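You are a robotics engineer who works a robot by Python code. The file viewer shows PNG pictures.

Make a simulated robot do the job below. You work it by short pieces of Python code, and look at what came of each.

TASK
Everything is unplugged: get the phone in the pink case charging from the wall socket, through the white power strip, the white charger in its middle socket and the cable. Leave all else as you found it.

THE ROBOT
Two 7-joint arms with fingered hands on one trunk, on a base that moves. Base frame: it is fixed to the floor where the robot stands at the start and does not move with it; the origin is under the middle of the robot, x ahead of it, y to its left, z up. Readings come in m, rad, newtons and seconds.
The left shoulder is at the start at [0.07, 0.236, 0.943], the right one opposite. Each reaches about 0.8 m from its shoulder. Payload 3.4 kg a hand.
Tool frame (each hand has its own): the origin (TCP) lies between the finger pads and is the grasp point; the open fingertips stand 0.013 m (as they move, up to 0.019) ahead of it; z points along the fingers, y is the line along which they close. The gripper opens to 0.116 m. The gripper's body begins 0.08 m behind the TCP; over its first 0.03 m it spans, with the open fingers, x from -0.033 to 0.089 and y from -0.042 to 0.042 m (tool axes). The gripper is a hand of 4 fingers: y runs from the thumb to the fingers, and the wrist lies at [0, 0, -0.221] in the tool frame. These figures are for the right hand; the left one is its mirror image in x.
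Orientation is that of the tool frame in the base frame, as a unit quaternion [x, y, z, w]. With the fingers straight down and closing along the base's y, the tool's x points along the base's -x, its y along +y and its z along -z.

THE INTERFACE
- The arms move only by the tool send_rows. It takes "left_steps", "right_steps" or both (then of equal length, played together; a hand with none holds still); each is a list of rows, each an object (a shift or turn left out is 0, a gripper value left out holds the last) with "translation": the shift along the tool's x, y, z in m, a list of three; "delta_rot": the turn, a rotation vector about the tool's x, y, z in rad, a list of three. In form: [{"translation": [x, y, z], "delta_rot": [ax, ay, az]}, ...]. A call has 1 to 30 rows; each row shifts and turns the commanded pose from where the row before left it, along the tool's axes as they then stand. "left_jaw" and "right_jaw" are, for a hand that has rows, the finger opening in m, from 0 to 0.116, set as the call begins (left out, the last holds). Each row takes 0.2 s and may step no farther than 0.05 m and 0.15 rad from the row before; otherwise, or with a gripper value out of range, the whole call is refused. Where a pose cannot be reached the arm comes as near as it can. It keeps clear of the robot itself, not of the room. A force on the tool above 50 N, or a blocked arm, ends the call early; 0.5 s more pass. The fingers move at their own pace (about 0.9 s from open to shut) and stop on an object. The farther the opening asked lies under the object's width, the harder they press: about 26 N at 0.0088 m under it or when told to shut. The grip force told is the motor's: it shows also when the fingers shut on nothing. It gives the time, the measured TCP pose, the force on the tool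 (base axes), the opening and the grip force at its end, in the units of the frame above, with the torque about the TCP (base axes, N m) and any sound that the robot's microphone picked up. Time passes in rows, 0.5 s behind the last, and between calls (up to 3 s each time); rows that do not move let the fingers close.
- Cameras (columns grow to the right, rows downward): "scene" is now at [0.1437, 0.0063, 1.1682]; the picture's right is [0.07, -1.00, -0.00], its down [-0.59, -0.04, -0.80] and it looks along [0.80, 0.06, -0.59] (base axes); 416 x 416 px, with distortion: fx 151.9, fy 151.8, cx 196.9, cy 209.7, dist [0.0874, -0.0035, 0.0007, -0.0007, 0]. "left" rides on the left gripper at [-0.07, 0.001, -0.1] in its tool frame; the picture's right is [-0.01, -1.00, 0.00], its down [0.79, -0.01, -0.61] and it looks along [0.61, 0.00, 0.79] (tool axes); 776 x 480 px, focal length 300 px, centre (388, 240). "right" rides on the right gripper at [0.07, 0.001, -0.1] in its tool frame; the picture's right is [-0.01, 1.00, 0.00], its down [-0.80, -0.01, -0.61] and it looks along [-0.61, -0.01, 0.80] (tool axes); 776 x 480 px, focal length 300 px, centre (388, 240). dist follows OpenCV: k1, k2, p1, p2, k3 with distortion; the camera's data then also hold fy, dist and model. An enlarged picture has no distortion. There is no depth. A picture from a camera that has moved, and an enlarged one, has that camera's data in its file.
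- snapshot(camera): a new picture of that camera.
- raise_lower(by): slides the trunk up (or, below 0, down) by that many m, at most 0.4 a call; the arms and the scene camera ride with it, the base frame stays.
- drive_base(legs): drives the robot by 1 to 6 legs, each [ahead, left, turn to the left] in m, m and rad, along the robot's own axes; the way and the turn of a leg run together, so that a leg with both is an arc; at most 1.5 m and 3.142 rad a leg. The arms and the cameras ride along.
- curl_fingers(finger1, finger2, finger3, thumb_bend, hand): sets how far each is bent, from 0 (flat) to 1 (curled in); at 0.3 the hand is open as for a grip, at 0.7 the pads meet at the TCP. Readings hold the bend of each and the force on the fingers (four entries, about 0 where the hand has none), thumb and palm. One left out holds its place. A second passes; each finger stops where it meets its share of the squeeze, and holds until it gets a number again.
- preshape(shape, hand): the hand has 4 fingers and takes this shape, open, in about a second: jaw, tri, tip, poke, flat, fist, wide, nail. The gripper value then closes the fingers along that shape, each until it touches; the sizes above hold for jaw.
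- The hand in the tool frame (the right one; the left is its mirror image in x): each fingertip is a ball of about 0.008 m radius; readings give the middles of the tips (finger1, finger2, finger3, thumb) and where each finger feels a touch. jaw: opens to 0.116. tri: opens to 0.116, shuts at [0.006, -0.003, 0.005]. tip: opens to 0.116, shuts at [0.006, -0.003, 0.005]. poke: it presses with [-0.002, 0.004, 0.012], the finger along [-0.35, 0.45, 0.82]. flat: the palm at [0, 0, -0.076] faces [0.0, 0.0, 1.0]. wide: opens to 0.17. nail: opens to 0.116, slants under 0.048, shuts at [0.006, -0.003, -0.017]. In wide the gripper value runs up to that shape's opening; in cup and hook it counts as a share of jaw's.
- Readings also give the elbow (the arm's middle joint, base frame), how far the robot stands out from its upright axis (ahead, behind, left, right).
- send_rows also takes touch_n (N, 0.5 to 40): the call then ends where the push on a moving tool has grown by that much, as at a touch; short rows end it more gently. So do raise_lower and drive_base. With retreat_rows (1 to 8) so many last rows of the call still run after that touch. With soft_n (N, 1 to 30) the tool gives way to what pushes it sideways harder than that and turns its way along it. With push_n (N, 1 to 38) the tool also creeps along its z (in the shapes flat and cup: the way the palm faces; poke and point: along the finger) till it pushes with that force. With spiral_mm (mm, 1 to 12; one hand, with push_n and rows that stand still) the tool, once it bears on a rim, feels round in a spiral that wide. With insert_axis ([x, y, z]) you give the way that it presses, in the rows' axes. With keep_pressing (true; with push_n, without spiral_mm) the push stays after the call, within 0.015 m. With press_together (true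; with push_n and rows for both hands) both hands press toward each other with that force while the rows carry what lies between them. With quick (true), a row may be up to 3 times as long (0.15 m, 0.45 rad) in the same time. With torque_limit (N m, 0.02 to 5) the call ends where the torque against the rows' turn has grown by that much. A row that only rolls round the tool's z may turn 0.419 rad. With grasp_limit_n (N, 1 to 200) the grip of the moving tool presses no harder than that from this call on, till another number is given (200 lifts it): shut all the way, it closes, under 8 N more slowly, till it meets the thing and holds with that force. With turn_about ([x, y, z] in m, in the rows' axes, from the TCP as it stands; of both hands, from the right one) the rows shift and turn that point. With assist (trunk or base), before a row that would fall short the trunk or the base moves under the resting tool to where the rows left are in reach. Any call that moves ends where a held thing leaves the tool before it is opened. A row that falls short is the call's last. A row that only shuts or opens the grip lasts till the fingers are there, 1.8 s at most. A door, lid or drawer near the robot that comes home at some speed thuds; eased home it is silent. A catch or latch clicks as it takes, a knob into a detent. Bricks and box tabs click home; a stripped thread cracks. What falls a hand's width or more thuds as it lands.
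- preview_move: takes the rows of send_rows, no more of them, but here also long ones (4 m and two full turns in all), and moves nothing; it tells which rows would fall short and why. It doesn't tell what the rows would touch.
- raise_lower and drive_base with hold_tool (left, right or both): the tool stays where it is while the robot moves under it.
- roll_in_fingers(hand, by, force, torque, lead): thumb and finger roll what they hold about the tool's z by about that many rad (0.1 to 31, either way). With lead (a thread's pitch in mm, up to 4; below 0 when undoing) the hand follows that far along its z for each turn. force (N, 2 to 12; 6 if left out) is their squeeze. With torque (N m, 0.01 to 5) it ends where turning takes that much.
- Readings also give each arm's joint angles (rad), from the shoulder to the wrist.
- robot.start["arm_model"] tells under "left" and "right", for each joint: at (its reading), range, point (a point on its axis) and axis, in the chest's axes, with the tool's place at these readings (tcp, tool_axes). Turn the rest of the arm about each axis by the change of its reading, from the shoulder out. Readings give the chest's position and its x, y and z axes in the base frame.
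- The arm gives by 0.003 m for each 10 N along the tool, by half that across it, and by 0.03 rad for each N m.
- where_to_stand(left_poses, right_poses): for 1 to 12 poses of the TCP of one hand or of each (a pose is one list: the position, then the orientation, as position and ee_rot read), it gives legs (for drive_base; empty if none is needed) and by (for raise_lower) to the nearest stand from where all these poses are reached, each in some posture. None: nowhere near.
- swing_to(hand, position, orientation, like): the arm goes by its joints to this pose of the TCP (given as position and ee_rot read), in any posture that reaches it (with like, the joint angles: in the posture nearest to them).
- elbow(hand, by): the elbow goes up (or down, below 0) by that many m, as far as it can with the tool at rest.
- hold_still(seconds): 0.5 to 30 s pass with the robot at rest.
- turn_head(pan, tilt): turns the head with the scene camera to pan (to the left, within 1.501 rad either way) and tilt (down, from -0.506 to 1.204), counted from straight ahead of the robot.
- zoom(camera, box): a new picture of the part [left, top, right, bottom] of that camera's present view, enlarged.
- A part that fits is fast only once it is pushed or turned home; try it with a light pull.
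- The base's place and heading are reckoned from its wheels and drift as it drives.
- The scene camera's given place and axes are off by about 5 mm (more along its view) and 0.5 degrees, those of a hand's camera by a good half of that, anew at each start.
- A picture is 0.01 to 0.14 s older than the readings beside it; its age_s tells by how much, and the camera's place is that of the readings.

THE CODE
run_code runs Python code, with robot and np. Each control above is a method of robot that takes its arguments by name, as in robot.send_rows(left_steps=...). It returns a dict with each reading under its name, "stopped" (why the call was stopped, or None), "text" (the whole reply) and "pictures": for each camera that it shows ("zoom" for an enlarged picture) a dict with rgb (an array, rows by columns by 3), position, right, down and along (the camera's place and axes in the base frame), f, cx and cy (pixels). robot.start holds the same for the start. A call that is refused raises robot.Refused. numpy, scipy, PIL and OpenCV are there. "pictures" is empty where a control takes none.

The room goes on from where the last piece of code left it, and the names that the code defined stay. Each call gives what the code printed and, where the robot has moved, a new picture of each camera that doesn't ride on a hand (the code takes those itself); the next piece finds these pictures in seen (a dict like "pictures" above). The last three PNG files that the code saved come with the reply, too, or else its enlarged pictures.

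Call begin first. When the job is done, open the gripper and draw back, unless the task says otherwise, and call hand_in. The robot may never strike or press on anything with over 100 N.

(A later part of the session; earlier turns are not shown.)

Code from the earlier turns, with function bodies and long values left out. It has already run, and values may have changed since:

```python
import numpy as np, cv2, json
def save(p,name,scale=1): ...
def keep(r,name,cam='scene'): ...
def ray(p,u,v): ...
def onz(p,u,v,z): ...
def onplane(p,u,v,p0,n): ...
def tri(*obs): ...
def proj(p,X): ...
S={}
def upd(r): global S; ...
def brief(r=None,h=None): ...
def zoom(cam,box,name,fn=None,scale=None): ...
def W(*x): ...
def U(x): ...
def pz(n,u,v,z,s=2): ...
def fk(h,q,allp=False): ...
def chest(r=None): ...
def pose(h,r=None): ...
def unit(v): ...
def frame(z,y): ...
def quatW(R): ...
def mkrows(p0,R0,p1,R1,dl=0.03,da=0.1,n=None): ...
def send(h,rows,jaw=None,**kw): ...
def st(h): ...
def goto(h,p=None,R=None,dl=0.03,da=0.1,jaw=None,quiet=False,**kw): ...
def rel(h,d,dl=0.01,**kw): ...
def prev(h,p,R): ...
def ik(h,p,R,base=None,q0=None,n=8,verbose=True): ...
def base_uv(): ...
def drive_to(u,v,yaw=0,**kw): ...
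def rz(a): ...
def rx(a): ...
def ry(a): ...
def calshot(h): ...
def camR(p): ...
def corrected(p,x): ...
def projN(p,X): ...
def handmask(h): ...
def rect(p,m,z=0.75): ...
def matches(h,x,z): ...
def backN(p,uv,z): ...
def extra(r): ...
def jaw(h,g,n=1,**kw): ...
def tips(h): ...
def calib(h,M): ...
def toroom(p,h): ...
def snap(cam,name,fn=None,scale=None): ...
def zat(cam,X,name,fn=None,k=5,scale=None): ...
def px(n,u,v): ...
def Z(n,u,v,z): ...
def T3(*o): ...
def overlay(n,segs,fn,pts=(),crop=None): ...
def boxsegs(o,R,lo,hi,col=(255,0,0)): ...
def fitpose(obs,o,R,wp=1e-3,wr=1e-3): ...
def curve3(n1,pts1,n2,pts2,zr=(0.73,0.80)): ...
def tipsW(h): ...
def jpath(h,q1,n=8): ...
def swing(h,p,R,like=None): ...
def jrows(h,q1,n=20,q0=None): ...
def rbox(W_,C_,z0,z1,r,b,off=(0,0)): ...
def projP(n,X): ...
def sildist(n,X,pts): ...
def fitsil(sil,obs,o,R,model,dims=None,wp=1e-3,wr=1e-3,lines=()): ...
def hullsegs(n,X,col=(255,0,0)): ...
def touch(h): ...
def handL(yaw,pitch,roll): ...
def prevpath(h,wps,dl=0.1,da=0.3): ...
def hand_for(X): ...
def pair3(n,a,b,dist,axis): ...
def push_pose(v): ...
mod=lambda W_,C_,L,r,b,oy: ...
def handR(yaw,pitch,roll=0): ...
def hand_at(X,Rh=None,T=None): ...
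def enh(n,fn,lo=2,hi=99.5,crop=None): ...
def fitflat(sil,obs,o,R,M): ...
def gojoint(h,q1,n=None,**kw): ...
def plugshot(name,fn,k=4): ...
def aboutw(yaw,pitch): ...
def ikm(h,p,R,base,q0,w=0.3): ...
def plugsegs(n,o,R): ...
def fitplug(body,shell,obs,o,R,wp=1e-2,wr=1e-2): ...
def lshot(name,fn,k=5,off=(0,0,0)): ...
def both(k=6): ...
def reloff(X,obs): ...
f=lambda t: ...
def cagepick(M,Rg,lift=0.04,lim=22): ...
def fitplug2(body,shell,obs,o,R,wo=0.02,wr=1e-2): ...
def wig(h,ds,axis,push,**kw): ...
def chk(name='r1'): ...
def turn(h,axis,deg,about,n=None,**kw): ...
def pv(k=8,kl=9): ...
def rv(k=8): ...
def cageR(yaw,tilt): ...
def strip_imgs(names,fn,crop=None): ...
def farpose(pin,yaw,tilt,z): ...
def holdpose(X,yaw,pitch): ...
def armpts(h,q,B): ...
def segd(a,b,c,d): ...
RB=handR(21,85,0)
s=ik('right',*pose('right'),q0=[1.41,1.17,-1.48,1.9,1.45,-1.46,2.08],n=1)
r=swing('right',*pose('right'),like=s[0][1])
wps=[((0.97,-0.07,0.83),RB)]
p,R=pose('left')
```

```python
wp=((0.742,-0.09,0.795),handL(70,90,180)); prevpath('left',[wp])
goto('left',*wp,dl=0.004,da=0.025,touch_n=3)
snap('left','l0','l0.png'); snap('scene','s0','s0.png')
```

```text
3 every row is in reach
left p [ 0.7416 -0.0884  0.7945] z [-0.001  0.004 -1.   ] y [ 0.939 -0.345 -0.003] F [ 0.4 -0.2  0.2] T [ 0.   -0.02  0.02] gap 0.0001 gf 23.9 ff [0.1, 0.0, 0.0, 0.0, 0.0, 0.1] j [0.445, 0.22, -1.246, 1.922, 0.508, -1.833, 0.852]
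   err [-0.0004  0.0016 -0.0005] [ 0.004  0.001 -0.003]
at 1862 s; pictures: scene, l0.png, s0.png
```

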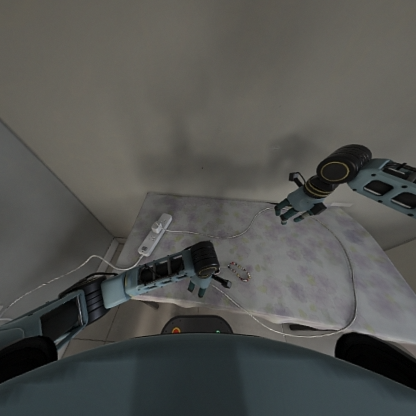

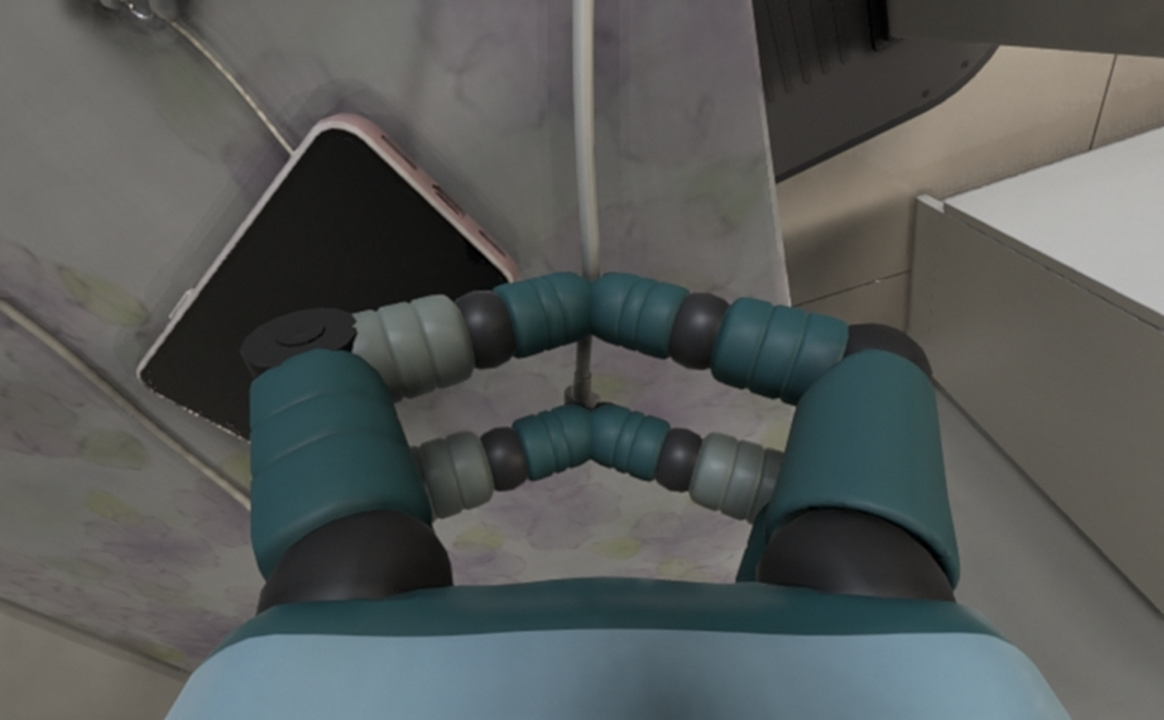

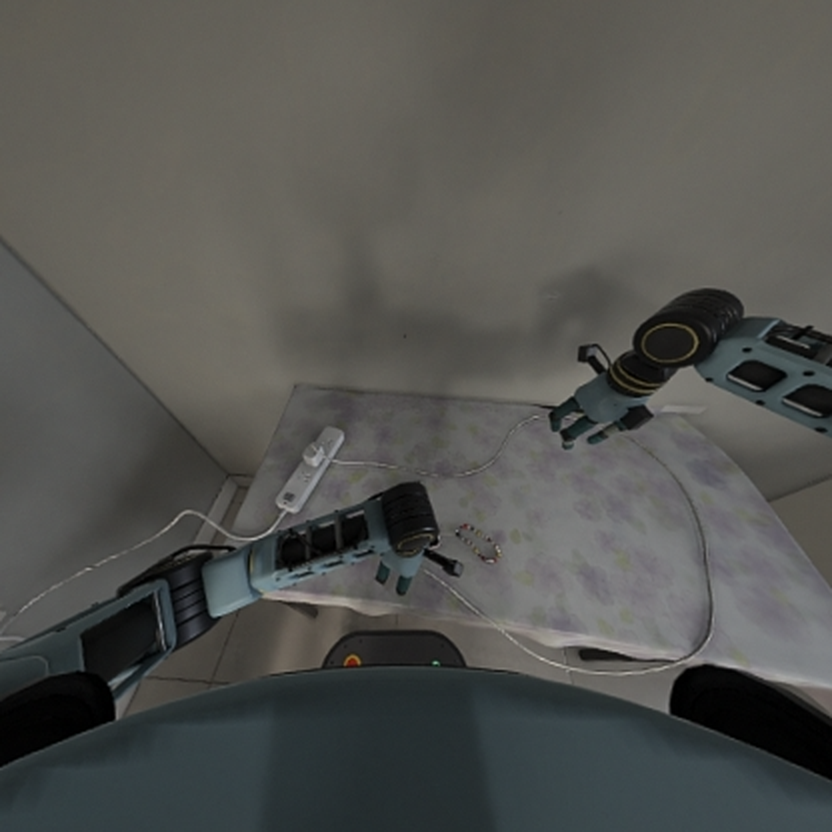

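```python
for uv in [(500,630),(690,660),(712,620),(705,550),(690,490),(650,450),(545,418)]: print(Z('s0',*uv,0.753).round(3))
RV=handR(0,90,0)
wps=[((0.86,-0.58,0.85),RV),((0.86,-0.58,0.765),RV),((0.93,-0.76,0.765),RV)]
prevpath('right',wps)
```

```text
[ 0.677 -0.263  0.753]
[ 0.696 -0.551  0.753]
[ 0.76  -0.61   0.753]
[ 0.88  -0.654  0.753]
[ 1.01  -0.683  0.753]
[ 1.107 -0.641  0.753]
[ 1.174 -0.416  0.753]
6 right hand would fall short: row 6 (row 6: the arm is stretched; short by 0.019 m and 0.0 rad; the last pose is in reach with the trunk moved by -0.05 m; with assist the robot looks for a place from which the rows are in reach)
at 1863 s; pictures: scene
```

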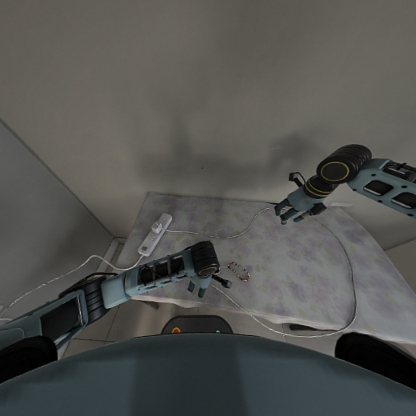

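```python
RV=handR(-55,68,0)
wps=[((0.84,-0.59,0.85),RV),((0.84,-0.59,0.775),RV),((0.90,-0.75,0.772),RV)]
prevpath('right',wps)
goto('right',*wps[0],jaw=0.004,grasp_limit_n=10,quiet=True); goto('right',(0.84,-0.59,0.782),RV,dl=0.01,quiet=True)
r=rel('right',(0,0,-0.016),dl=0.002,touch_n=3)
zt=pose('right')[0][2]+0.0005; print(zt)
goto('right',(0.875,-0.69,zt),RV,dl=0.005,touch_n=5)
snap('scene','s0','s0.png')
```

```text
8 every row is in reach
  >> right hand out of reach, approached as far as the arm can: row 6 (row 6: joint 3, 7 at its end (1 is at the shoulder); short by 0.011 m and 0.0 rad)
  >> right hand out of reach, approached as far as the arm can: row 3 (row 3: joint 3, 7 at its end (1 is at the shoulder); short by 0.004 m and 0.0 rad)
right p [ 0.8393 -0.594   0.802 ] z [ 0.217 -0.299 -0.929] y [-0.816 -0.578 -0.004] F [-0.1 -0.5  0.1] T [-0.02  0.03  0.02] gap 0.0046 gf 0.0 ff [0.0, 0.0, 0.0, 0.0, 0.0, 0.1] j [2.084, 2.08, -2.576, 2.035, 0.681, -1.129, 3.0]
0.8025
right p [ 0.8738 -0.6911  0.8033] z [ 0.211 -0.304 -0.929] y [-0.822 -0.569 -0.   ] F [0.1 0.5 0.2] T [ 0.02 -0.01 -0.02] gap 0.0046 gf 0.1 ff [0.0, 0.1, 0.0, 0.0, 0.1, 0.0] j [2.14, 1.953, -2.546, 1.667, 0.922, -0.977, 2.742]
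   err [-0.0012 -0.0011  0.0008] [ 0.004  0.002 -0.005]
at 1873 s; pictures: scene, s0.png
```

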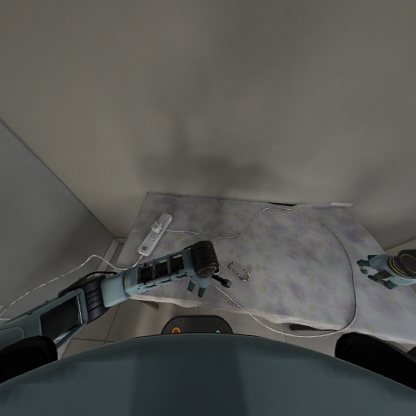

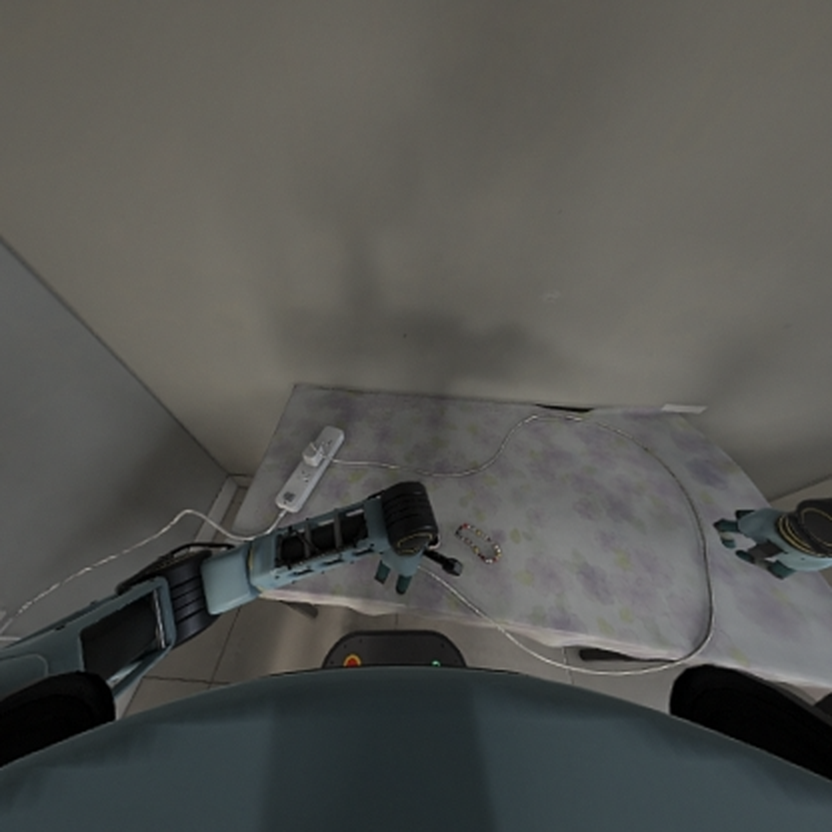

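```python
goto('right',(0.87,-0.66,0.93),RV,quiet=True)
RV=cageR(10,-20)
for p in [(0.84,-0.59,0.77),(0.90,-0.75,0.77)]:
    print(p); ik('right',p,RV,n=6)
s=ik('right',(0.86,-0.62,0.93),RV,n=6,q0=[0.8,1.3,-1.4,1.8,1.2,-1,-1.2])
jpath('right',s[0][1],6)
```

```text
(0.84, -0.59, 0.77)
  margin 0.41 [-0.28  0.28  0.53  1.87  0.07 -1.6  -2.03] elbow [ 0.54 -0.43  0.95]
  margin 0.64 [ 0.17  1.6  -0.96  1.87 -2.22  0.98  2.19] elbow [ 0.63 -0.6   1.19]
  margin 0.43 [-0.73  1.2   0.19  1.87 -2.4   1.24  1.92] elbow [ 0.57 -0.59  1.12]
(0.9, -0.75, 0.77)
  margin 0.00 [ 1.59  0.6   2.5   1.12 -2.2  -0.42 -3.  ] elbow [ 0.81 -0.47  1.19]
  margin 0.72 [-0.04  0.83  0.36  1.12  0.48 -1.29 -2.1 ] elbow [ 0.62 -0.54  1.03]
  margin 1.02 [ 0.48  1.42 -1.11  1.12 -1.84  0.85  1.43] elbow [ 0.65 -0.59  1.15]
  margin 0.49 [ 0.51  1.95 -0.96  2.02  1.33 -1.14 -1.27] elbow [ 0.58 -0.6   1.28]
  margin 0.15 [ 2.38  0.2   2.36  2.02 -2.53 -0.23 -2.86] elbow [ 0.78 -0.38  1.38]
  margin 0.49 [ 0.41  1.98 -0.89  2.02 -1.79  1.09  1.88] elbow [ 0.59 -0.59  1.29]
tcp [ 0.87 -0.66  0.93] cam [ 0.89 -0.69  1.05] wrist [ 0.82 -0.59  1.14] elbow [ 0.51 -0.59  1.14]
tcp [ 0.85 -0.67  0.94] cam [ 0.91 -0.66  1.06] wrist [ 0.81 -0.6   1.14] elbow [ 0.51 -0.6   1.17]
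tcp [ 0.84 -0.68  0.95] cam [ 0.9  -0.61  1.04] wrist [ 0.81 -0.6   1.15] elbow [ 0.51 -0.6   1.2 ]
tcp [ 0.84 -0.68  0.96] cam [ 0.87 -0.57  1.02] wrist [ 0.81 -0.59  1.16] elbow [ 0.52 -0.6   1.23]
tcp [ 0.85 -0.67  0.96] cam [ 0.82 -0.56  1.02] wrist [ 0.82 -0.58  1.16] elbow [ 0.54 -0.6   1.26]
tcp [ 0.86 -0.65  0.95] cam [ 0.78 -0.57  1.02] wrist [ 0.84 -0.56  1.15] elbow [ 0.56 -0.6   1.27]
tcp [ 0.86 -0.62  0.93] cam [ 0.78 -0.6   1.02] wrist [ 0.85 -0.55  1.14] elbow [ 0.58 -0.6   1.28]
at 1875 s; pictures: scene
```

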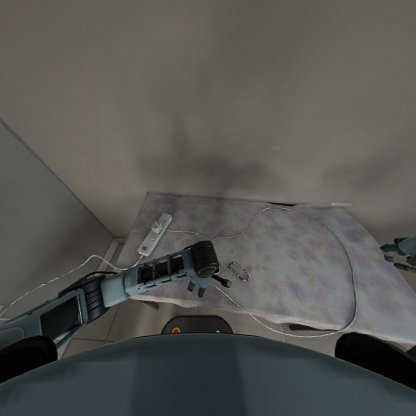

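```python
def ok(r): return not r['stopped'] and 'out of reach' not in r['text']
r=swing('right',np.array([0.86,-0.62,0.93]),RV,like=s[0][1])
r=goto('right',(0.84,-0.585,0.785),RV,dl=0.015)
if ok(r):
    r=rel('right',(0,0,-0.026),dl=0.002,touch_n=3)
    zt=pose('right')[0][2]+0.0007; print(zt)
    if zt<0.772:
        r=goto('right',(0.875,-0.69,zt),RV,dl=0.005,touch_n=5)
snap('scene','s0','s0.png')
```

```text
right p [ 0.8601 -0.6195  0.9304] z [ 0.055 -0.335 -0.941] y [-0.167  0.926 -0.339] F [-0.2 -0.2 -0.3] T [ 0.03 -0.04  0.02] gap 0.0046 gf 0.1 ff [0.1, 0.0, 0.0, 0.0, 0.0, 0.0] j [0.49, 1.981, -0.949, 2.037, 1.349, -1.122, -1.274]
right p [ 0.8411 -0.585   0.7836] z [ 0.063 -0.341 -0.938] y [-0.164  0.924 -0.347] F [ 0.6  0.4 -1.1] T [-0.01  0.05  0.  ] gap 0.0046 gf 0.0 ff [0.2, 0.0, 0.0, 0.0, 0.0, 0.1] j [0.318, 1.653, -1.093, 1.944, 0.927, -0.998, -0.935]
   err [ 0.0011  0.     -0.0014] [-0.004 -0.004  0.002]
STOPPED: stopped in row 11 (right hand): the force on the tool changed by as much as was asked; the commanded pose now lies on the row's line, as far along as the tool got
  >> stopped in row 11 (right hand): the force on the tool changed by as much as was asked; the commanded pose now lies on the row's line, as far along as the tool got
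right p [ 0.8406 -0.5849  0.7666] z [ 0.063 -0.341 -0.938] y [-0.164  0.924 -0.347] F [-0.2 -0.4  2.4] T [0.03 0.02 0.01] gap 0.0046 gf 0.0 ff [0.0, 0.0, 0.0, 0.0, 0.1, 0.1] j [0.302, 1.602, -1.1, 1.895, 0.894, -0.986, -0.93]
0.7673
right p [ 0.8753 -0.6914  0.7672] z [ 0.063 -0.337 -0.939] y [-0.164  0.925 -0.343] F [-0.5  0.3  0.8] T [ 0.02  0.04 -0.02] gap 0.0049 gf 0.1 ff [0.0, 0.1, 0.0, 0.1, 0.0, 0.0] j [0.319, 1.559, -1.059, 1.489, 1.157, -0.845, -1.37]
   err [ 0.0003 -0.0014 -0.0001] [-0.    -0.003  0.002]
at 1892 s; pictures: scene, s0.png
```

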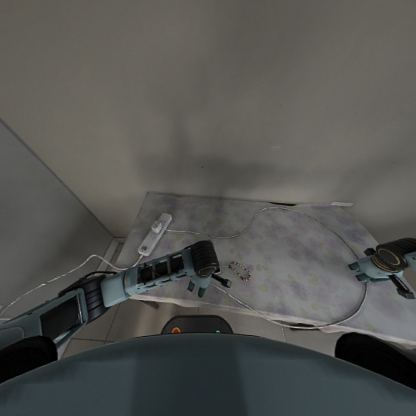

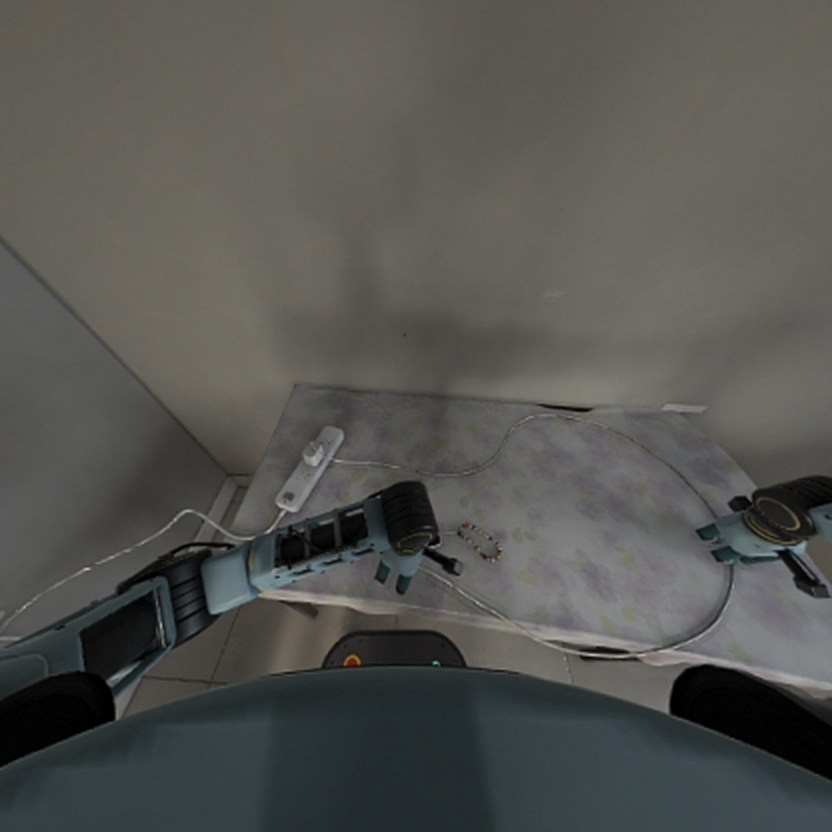

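```python
wp=((0.925,-0.765,zt),RV); prevpath('right',[wp])
r=goto('right',*wp,dl=0.005,touch_n=5)
snap('scene','s0','s0.png'); snap('left','l0','l0.png')
```

```text
1 every row is in reach
right p [ 0.9249 -0.7625  0.7681] z [ 0.056 -0.336 -0.94 ] y [-0.163  0.926 -0.341] F [ 0.2  0.4 -0.1] T [-0.01  0.03 -0.03] gap 0.0049 gf 0.2 ff [0.1, 0.0, 0.0, 0.1, 0.1, 0.0] j [0.475, 1.3, -0.955, 0.942, 1.258, -0.927, -1.845]
   err [-0.0001  0.0025  0.0008] [ 0.001  0.003 -0.001]
at 1899 s; pictures: scene, s0.png, l0.png
```

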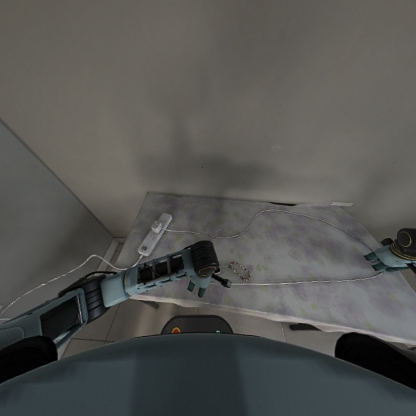

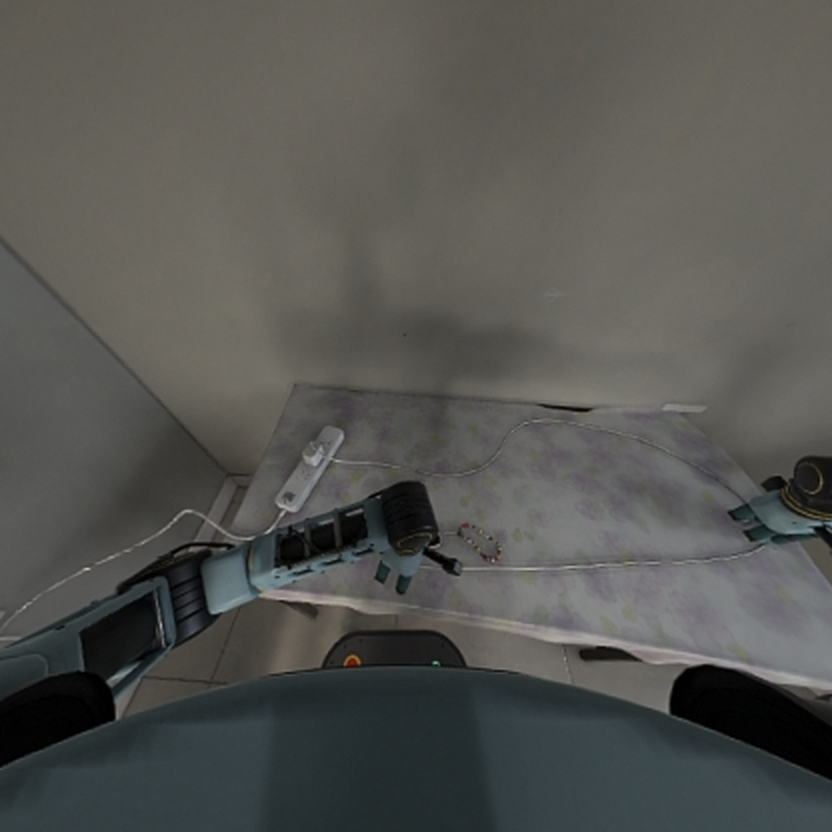

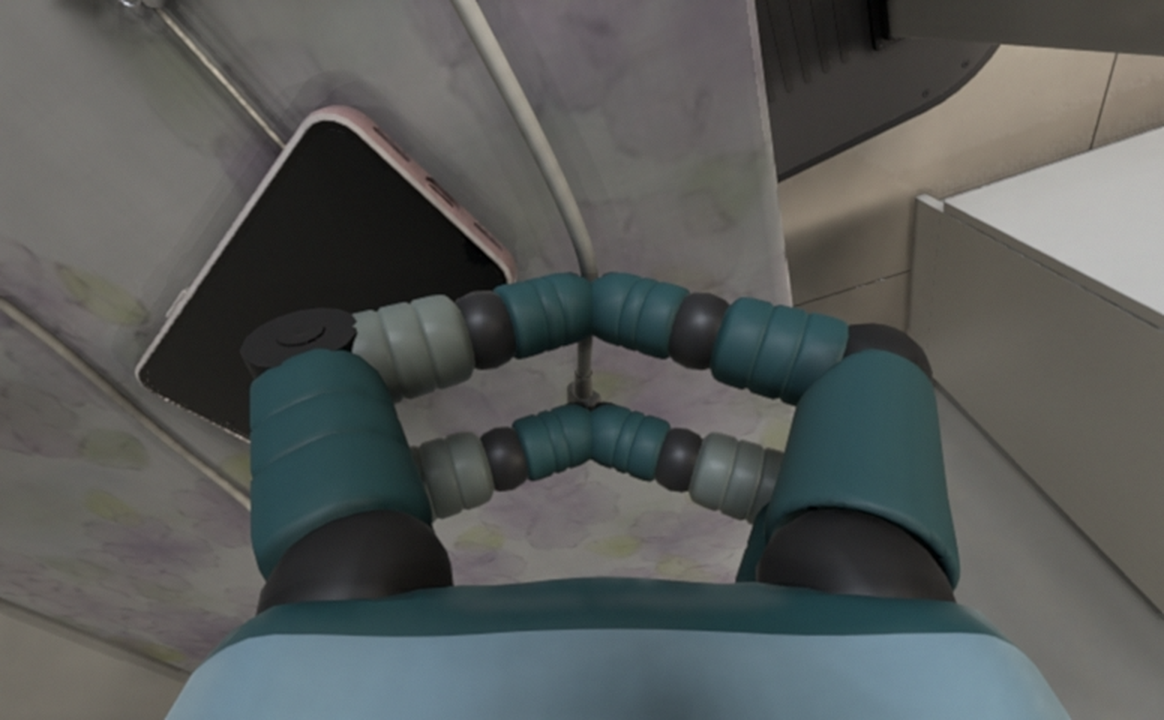

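```python
r=goto('right',(0.91,-0.66,zt+0.001),RV,dl=0.003,quiet=True)
rel('right',(0,0,0.08),dl=0.015)
snap('scene','s0','s0.png')
```

```text
right p [ 0.9088 -0.6615  0.8476] z [ 0.058 -0.336 -0.94 ] y [-0.163  0.926 -0.341] F [ 0.2 -0.2  0.1] T [ 0.01  0.02 -0.03] gap 0.0053 gf 0.1 ff [0.0, 0.1, 0.0, 0.0, 0.0, 0.0] j [0.422, 1.635, -0.935, 1.635, 1.204, -1.087, -1.388]
at 1908 s; pictures: scene, s0.png
```

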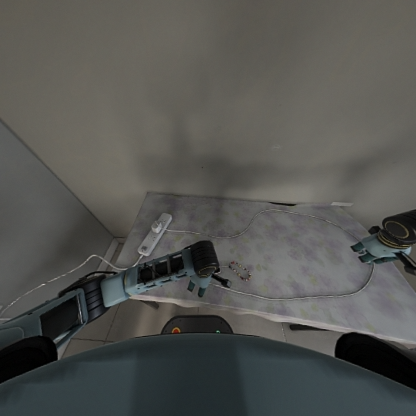

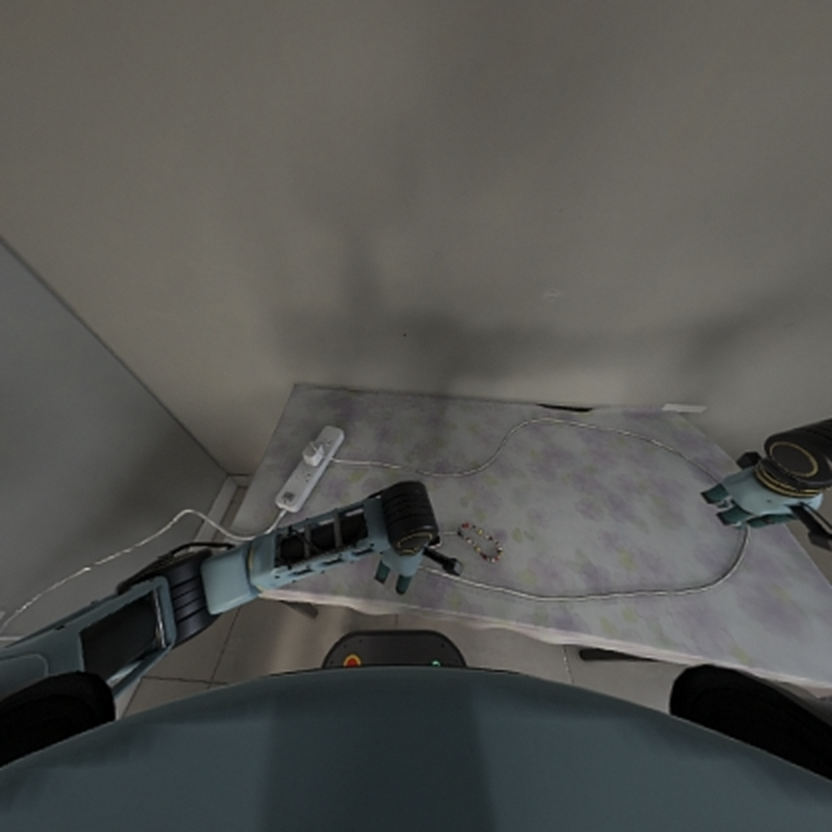

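```python
pc=[Z('l0',*c,0.762) for c in [(320,100),(525,272),(128,378)]]; print(np.round(pc,4))
B=tuple(base_uv())
ql=np.array(S['left_joint angles'])
for nm,R0,R1 in [('cam right',handR(111,70,180),handR(132,70,180)),('cam left',handR(-69,110,180),handR(-48,110,180))]:
    for p,R in (((0.875,-0.08,0.782),R0),((0.915,-0.06,0.782),R1)):
        print(nm,p)
        for m,q,e in ik('right',p,R,n=4):
            a,ta=armpts('left',ql,B); b,tb=armpts('right',q,B)
            print('   clr',round(min(segd(a[3],a[5],b[3],b[5]),segd(a[5],ta,b[3],b[5]),segd(a[5],ta,b[5],tb)),3))
```

```text
[[ 0.7888 -0.1584  0.762 ]
 [ 0.7593 -0.0969  0.762 ]
 [ 0.9178 -0.1069  0.762 ]]
cam right (0.875, -0.08, 0.782)
  margin 0.69 [ 0.99  0.56 -1.52  1.64  1.29 -1.09 -2.31] elbow [ 0.79 -0.42  1.07]
  margin 0.87 [ 1.02  0.56 -1.56  1.64 -1.82  1.06  0.83] elbow [ 0.8  -0.42  1.07]
   clr 0.136
   clr 0.136
cam right (0.915, -0.06, 0.782)
  margin 0.13 [ 1.06  0.34 -1.5   1.26  1.49 -1.22 -2.87] elbow [ 0.81 -0.37  1.07]
  margin 0.75 [ 1.11  0.34 -1.58  1.26 -1.59  1.18  0.27] elbow [ 0.82 -0.36  1.08]
   clr 0.178
   clr 0.178
cam left (0.875, -0.08, 0.782)
  margin 0.84 [ 0.88  0.55 -1.38  1.64  1.22 -1.17  0.8 ] elbow [ 0.78 -0.42  1.05]
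   clr 0.136
cam left (0.915, -0.06, 0.782)
  margin 0.74 [ 1.01  0.34 -1.43  1.26  1.42 -1.26  0.26] elbow [ 0.81 -0.37  1.06]
   clr 0.178
at 1908 s; pictures: none, as the robot has not moved
```

```python
goto('left',(0.722,-0.095,0.797),handL(75,90,180),dl=0.004,da=0.025,quiet=True)
RP=handR(-68,110,180); CP=np.array([-0.019,0,0.005])
c0=np.array([0.874,-0.088,0.762+0.008]); T0=c0-RP@CP; print(T0)
wps=[((0.95,-0.35,0.93),RP),(T0+[0.04,0,0.08],RP),(T0+[0,0,0.012],RP)]; prevpath('right',wps)
r=goto('right',*wps[0],jaw=0.025,quiet=True)
if ok(r): r=goto('right',*wps[1],dl=0.02)
snap('right','r0','r0.png'); snap('scene','s0','s0.png')
```

```text
[ 0.868  -0.073   0.7812]
9 every row is in reach
right p [ 0.9073 -0.0728  0.8614] z [-0.125  0.319 -0.94 ] y [0.928 0.372 0.003] F [-1.2 -0.8  0.4] T [-0.03  0.   -0.01] gap 0.0264 gf 0.1 ff [0.0, 0.0, 0.1, 0.1, 0.1, 0.1] j [0.805, 0.466, -1.025, 1.676, 1.164, -1.504, 0.74]
   err [-0.0007  0.0002  0.0002] [ 0.002 -0.003 -0.003]
at 1919 s; pictures: scene, r0.png, s0.png
```

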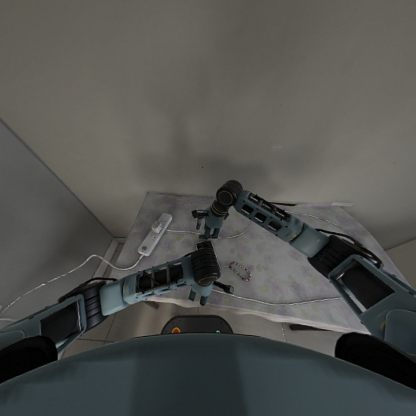

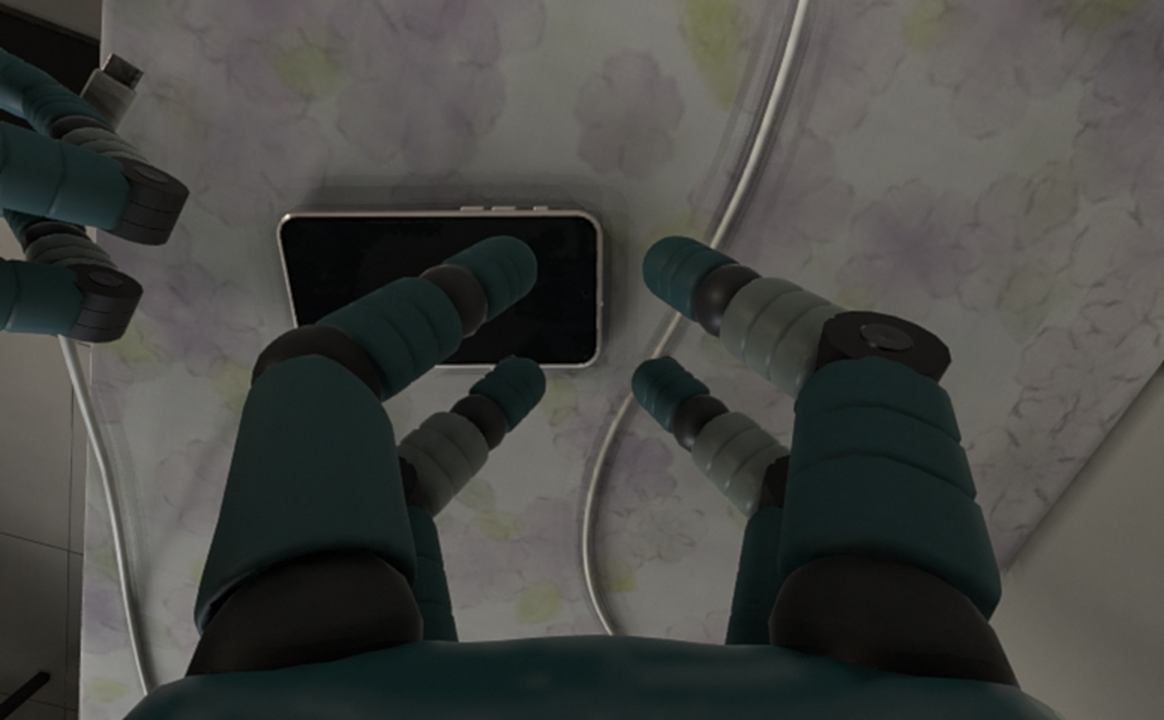

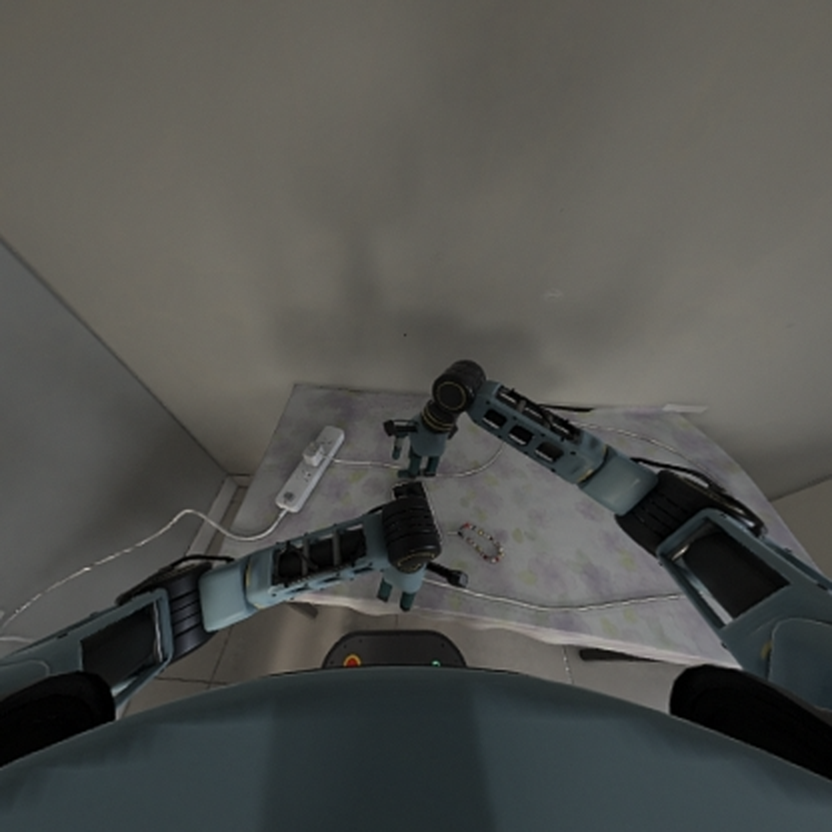

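```python
pc=[Z('r0',*c,0.762) for c in [(274,212),(603,210),(601,367)]]; print(np.round(pc,4))
for uv in [(800,10),(755,160),(720,245),(660,350),(600,460)]: print(Z('r0',*uv,0.753).round(3))
c=np.array([0.918,-0.012,0.751+0.008]); T=c-RP@CP
wps=[(T+[0,0,0.012],RP),(T,RP),(T+[0.09,-0.045,0],RP)]; prevpath('right',wps)
r=goto('right',T+[0,0,0.04],RP,jaw=0.004,dl=0.015,quiet=True); r=goto('right',T+[0,0,0.008],RP,dl=0.006,quiet=True)
snap('right','r0','r0.png')
```

```text
[[ 0.7649 -0.0924  0.762 ]
 [ 0.9011 -0.0375  0.762 ]
 [ 0.9283 -0.106   0.762 ]]
[0.947 0.065 0.753]
[0.957 0.008 0.753]
[ 0.959 -0.031  0.753]
[ 0.954 -0.089  0.753]
[ 0.95  -0.159  0.753]
5 every row is in reach
at 1924 s; pictures: scene, r0.png
```

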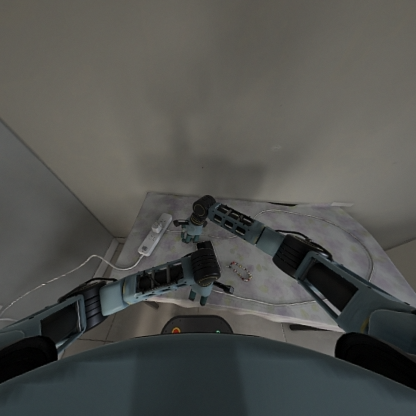

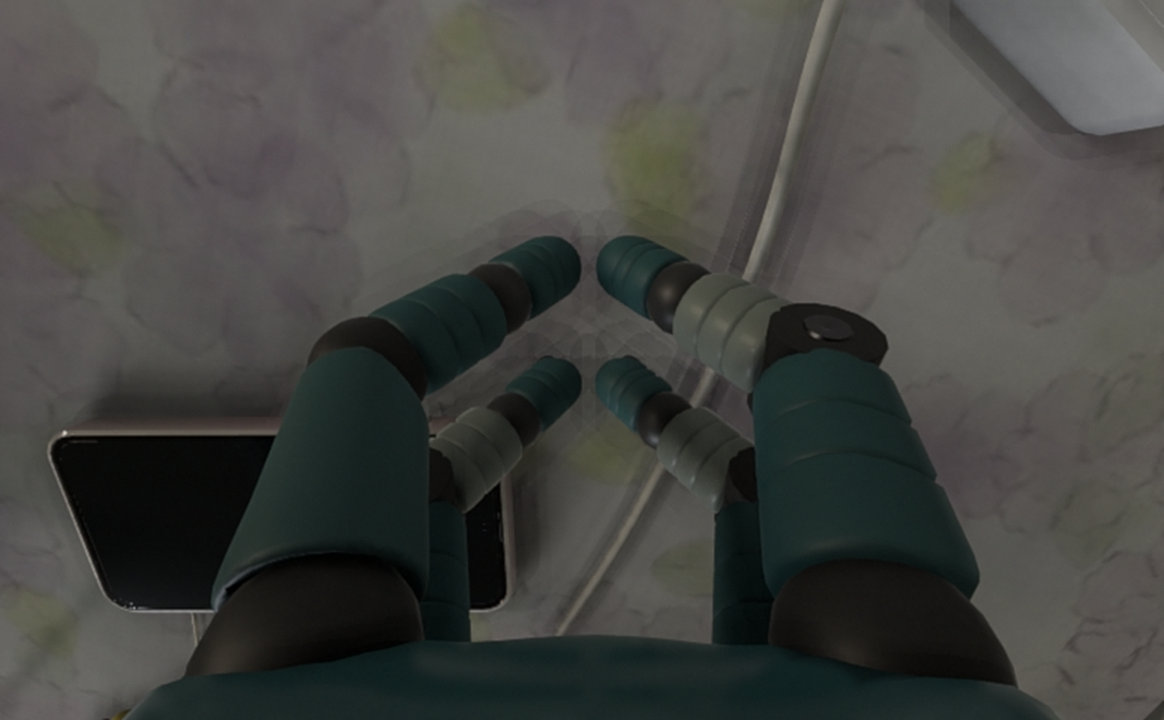

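```python
r=rel('right',(0,0,-0.012),dl=0.002,touch_n=3)
p,R=pose('right'); zt=p[2]+0.0005
r=goto('right',(p[0]+0.03,p[1],zt),RP,dl=0.005,touch_n=5,quiet=True)
r=goto('right',(p[0]+0.105,p[1]-0.05,zt),RP,dl=0.005,touch_n=5)
r=rel('right',(-0.02,0,0.002),dl=0.004); r=rel('right',(-0.02,0,0.05),dl=0.01)
snap('scene','s0','s0.png'); snap('right','r0','r0.png')
```

```text
STOPPED: stopped in row 6 (right hand): the force on the tool changed by as much as was asked; the commanded pose now lies on the row's line, as far along as the tool got
  >> stopped in row 6 (right hand): the force on the tool changed by as much as was asked; the commanded pose now lies on the row's line, as far along as the tool got
right p [0.9149 0.0027 0.7723] z [-0.125  0.319 -0.94 ] y [0.928 0.372 0.003] F [ 0.   0.5 -0.1] T [0.01 0.   0.  ] gap 0.0035 gf 0.0 ff [0.0, 0.1, 0.0, 0.0, 0.0, 0.0] j [0.798, 0.169, -1.154, 1.223, 1.056, -1.288, 0.632]
right p [ 1.019  -0.0479  0.7722] z [-0.132  0.321 -0.938] y [ 0.928  0.373 -0.003] F [-0.8  1.3  0.1] T [-0.01  0.02  0.01] gap 0.0036 gf 0.0 ff [0.0, 0.1, 0.1, 0.1, 0.1, 0.1] j [0.984, 0.03, -1.031, 0.621, 1.185, -1.279, 0.185]
   err [-0.0009 -0.0007 -0.0006] [ 0.004  0.005 -0.001]
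right p [ 1.     -0.0479  0.7733] z [-0.128  0.317 -0.94 ] y [ 0.928  0.373 -0.001] F [-0.1  0.3  0.8] T [-0.02  0.03 -0.01] gap 0.0037 gf 0.1 ff [0.0, 0.0, 0.0, 0.1, 0.1, 0.0] j [0.915, 0.124, -1.044, 0.852, 1.155, -1.304, 0.304]
right p [ 0.9788 -0.0496  0.824 ] z [-0.128  0.317 -0.94 ] y [ 0.928  0.371 -0.001] F [ 0.7 -0.5  0.7] T [ 0.04 -0.02 -0.01] gap 0.0037 gf 0.1 ff [0.0, 0.0, 0.0, 0.0, 0.0, 0.0] j [0.918, 0.25, -1.054, 1.164, 1.178, -1.408, 0.487]
at 1936 s; pictures: scene, s0.png, r0.png
```

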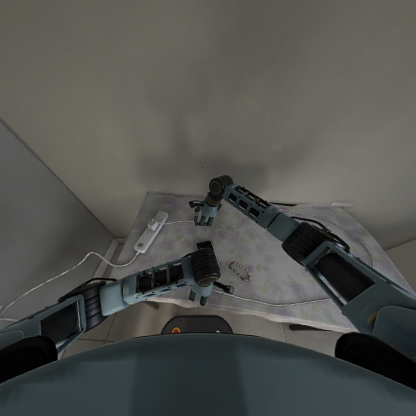

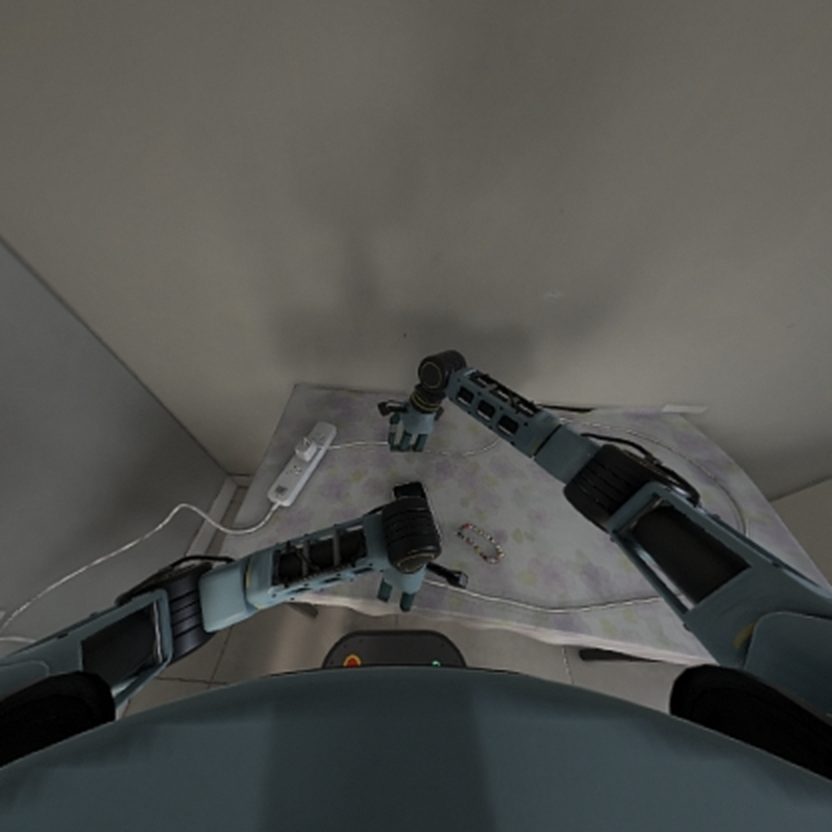

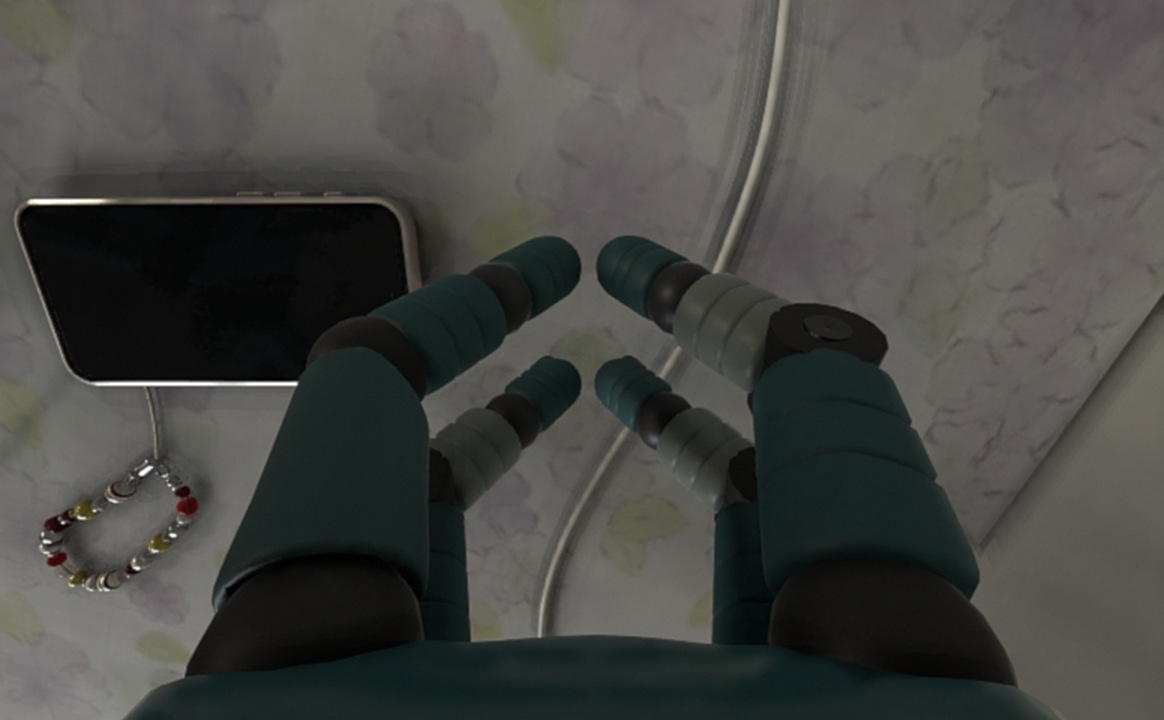

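```python
c0=np.array([0.876,-0.087,0.762+0.008]); T0=c0-RP@CP
r=goto('right',T0+[0,0,0.035],RP,jaw=0.03,dl=0.015,quiet=True); r=goto('right',T0+[0,0,0.008],RP,dl=0.006,quiet=True)
r=rel('right',(0,0,-0.014),dl=0.002,touch_n=3); touch('right')
p,R=pose('right'); print('contact z',(p+R@CP)[2]-0.008)
snap('right','r0','r0.png')
```

```text
STOPPED: stopped in row 5 (right hand): the force on the tool changed by as much as was asked; the commanded pose now lies on the row's line, as far along as the tool got
  >> stopped in row 5 (right hand): the force on the tool changed by as much as was asked; the commanded pose now lies on the row's line, as far along as the tool got
right p [ 0.8721 -0.0719  0.7813] z [-0.127  0.318 -0.939] y [0.928 0.373 0.   ] F [-0.4  0.3  0.6] T [ 0.   -0.02  0.02] gap 0.0299 gf 0.0 ff [0.0, 0.5, 0.0, 0.0, 0.0, 0.0] j [0.658, 0.473, -1.105, 1.651, 1.049, -1.346, 0.716]
['right_touch: [-, [-0.0222, 0.0246, 0.0134], -, -]']
contact z 0.762090070306067
at 1942 s; pictures: scene, r0.png
```

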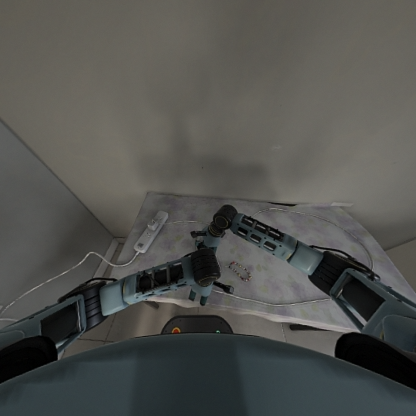

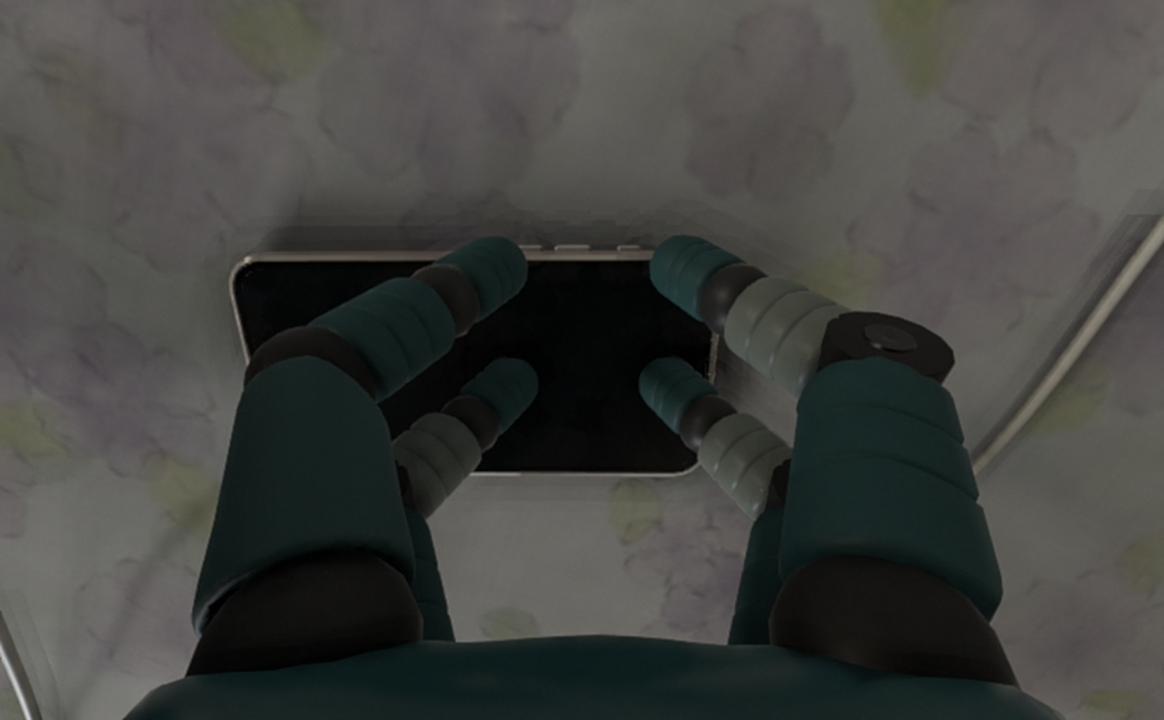

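```python
p,R=pose('right'); c=p+R@CP
R1=rz(21)@R; c1=np.array([0.921,-0.067,c[2]]); p1=c1-R1@CP
rows=[{}]*2+mkrows(p,R,p1,R1,0.003,0.02)
print(len(rows))
r=send('right',rows,push_n=3.5,insert_axis=(R.T@[0,0,-1.0]).tolist()); st('right'); touch('right')
rel('right',(0,0,0.05),dl=0.008)
snap('right','r0','r0.png'); snap('scene','s0','s0.png')
```

```text
21
right p [ 0.9101 -0.0551  0.7826] z [-0.239  0.241 -0.941] y [ 0.728  0.686 -0.009] F [-2.2 -0.4  4. ] T [-0.13  0.07 -0.05] gap 0.0293 gf 0.0 ff [0.0, 0.0, 4.5, 0.0, 0.1, 0.0] j [0.822, 0.284, -1.138, 1.283, 1.18, -1.438, 0.223]
['right_touch: [-, -, [-0.0236, -0.0262, 0.014], -]']
right p [ 0.9085 -0.0569  0.8309] z [-0.236  0.244 -0.941] y [ 0.729  0.685 -0.005] F [ 0.4 -0.5  0.3] T [-0.01 -0.   -0.02] gap 0.0296 gf 0.1 ff [0.0, 0.0, 0.0, 0.0, 0.0, 0.0] j [0.862, 0.323, -1.096, 1.41, 1.211, -1.534, 0.3]
at 1951 s; pictures: scene, r0.png, s0.png
```

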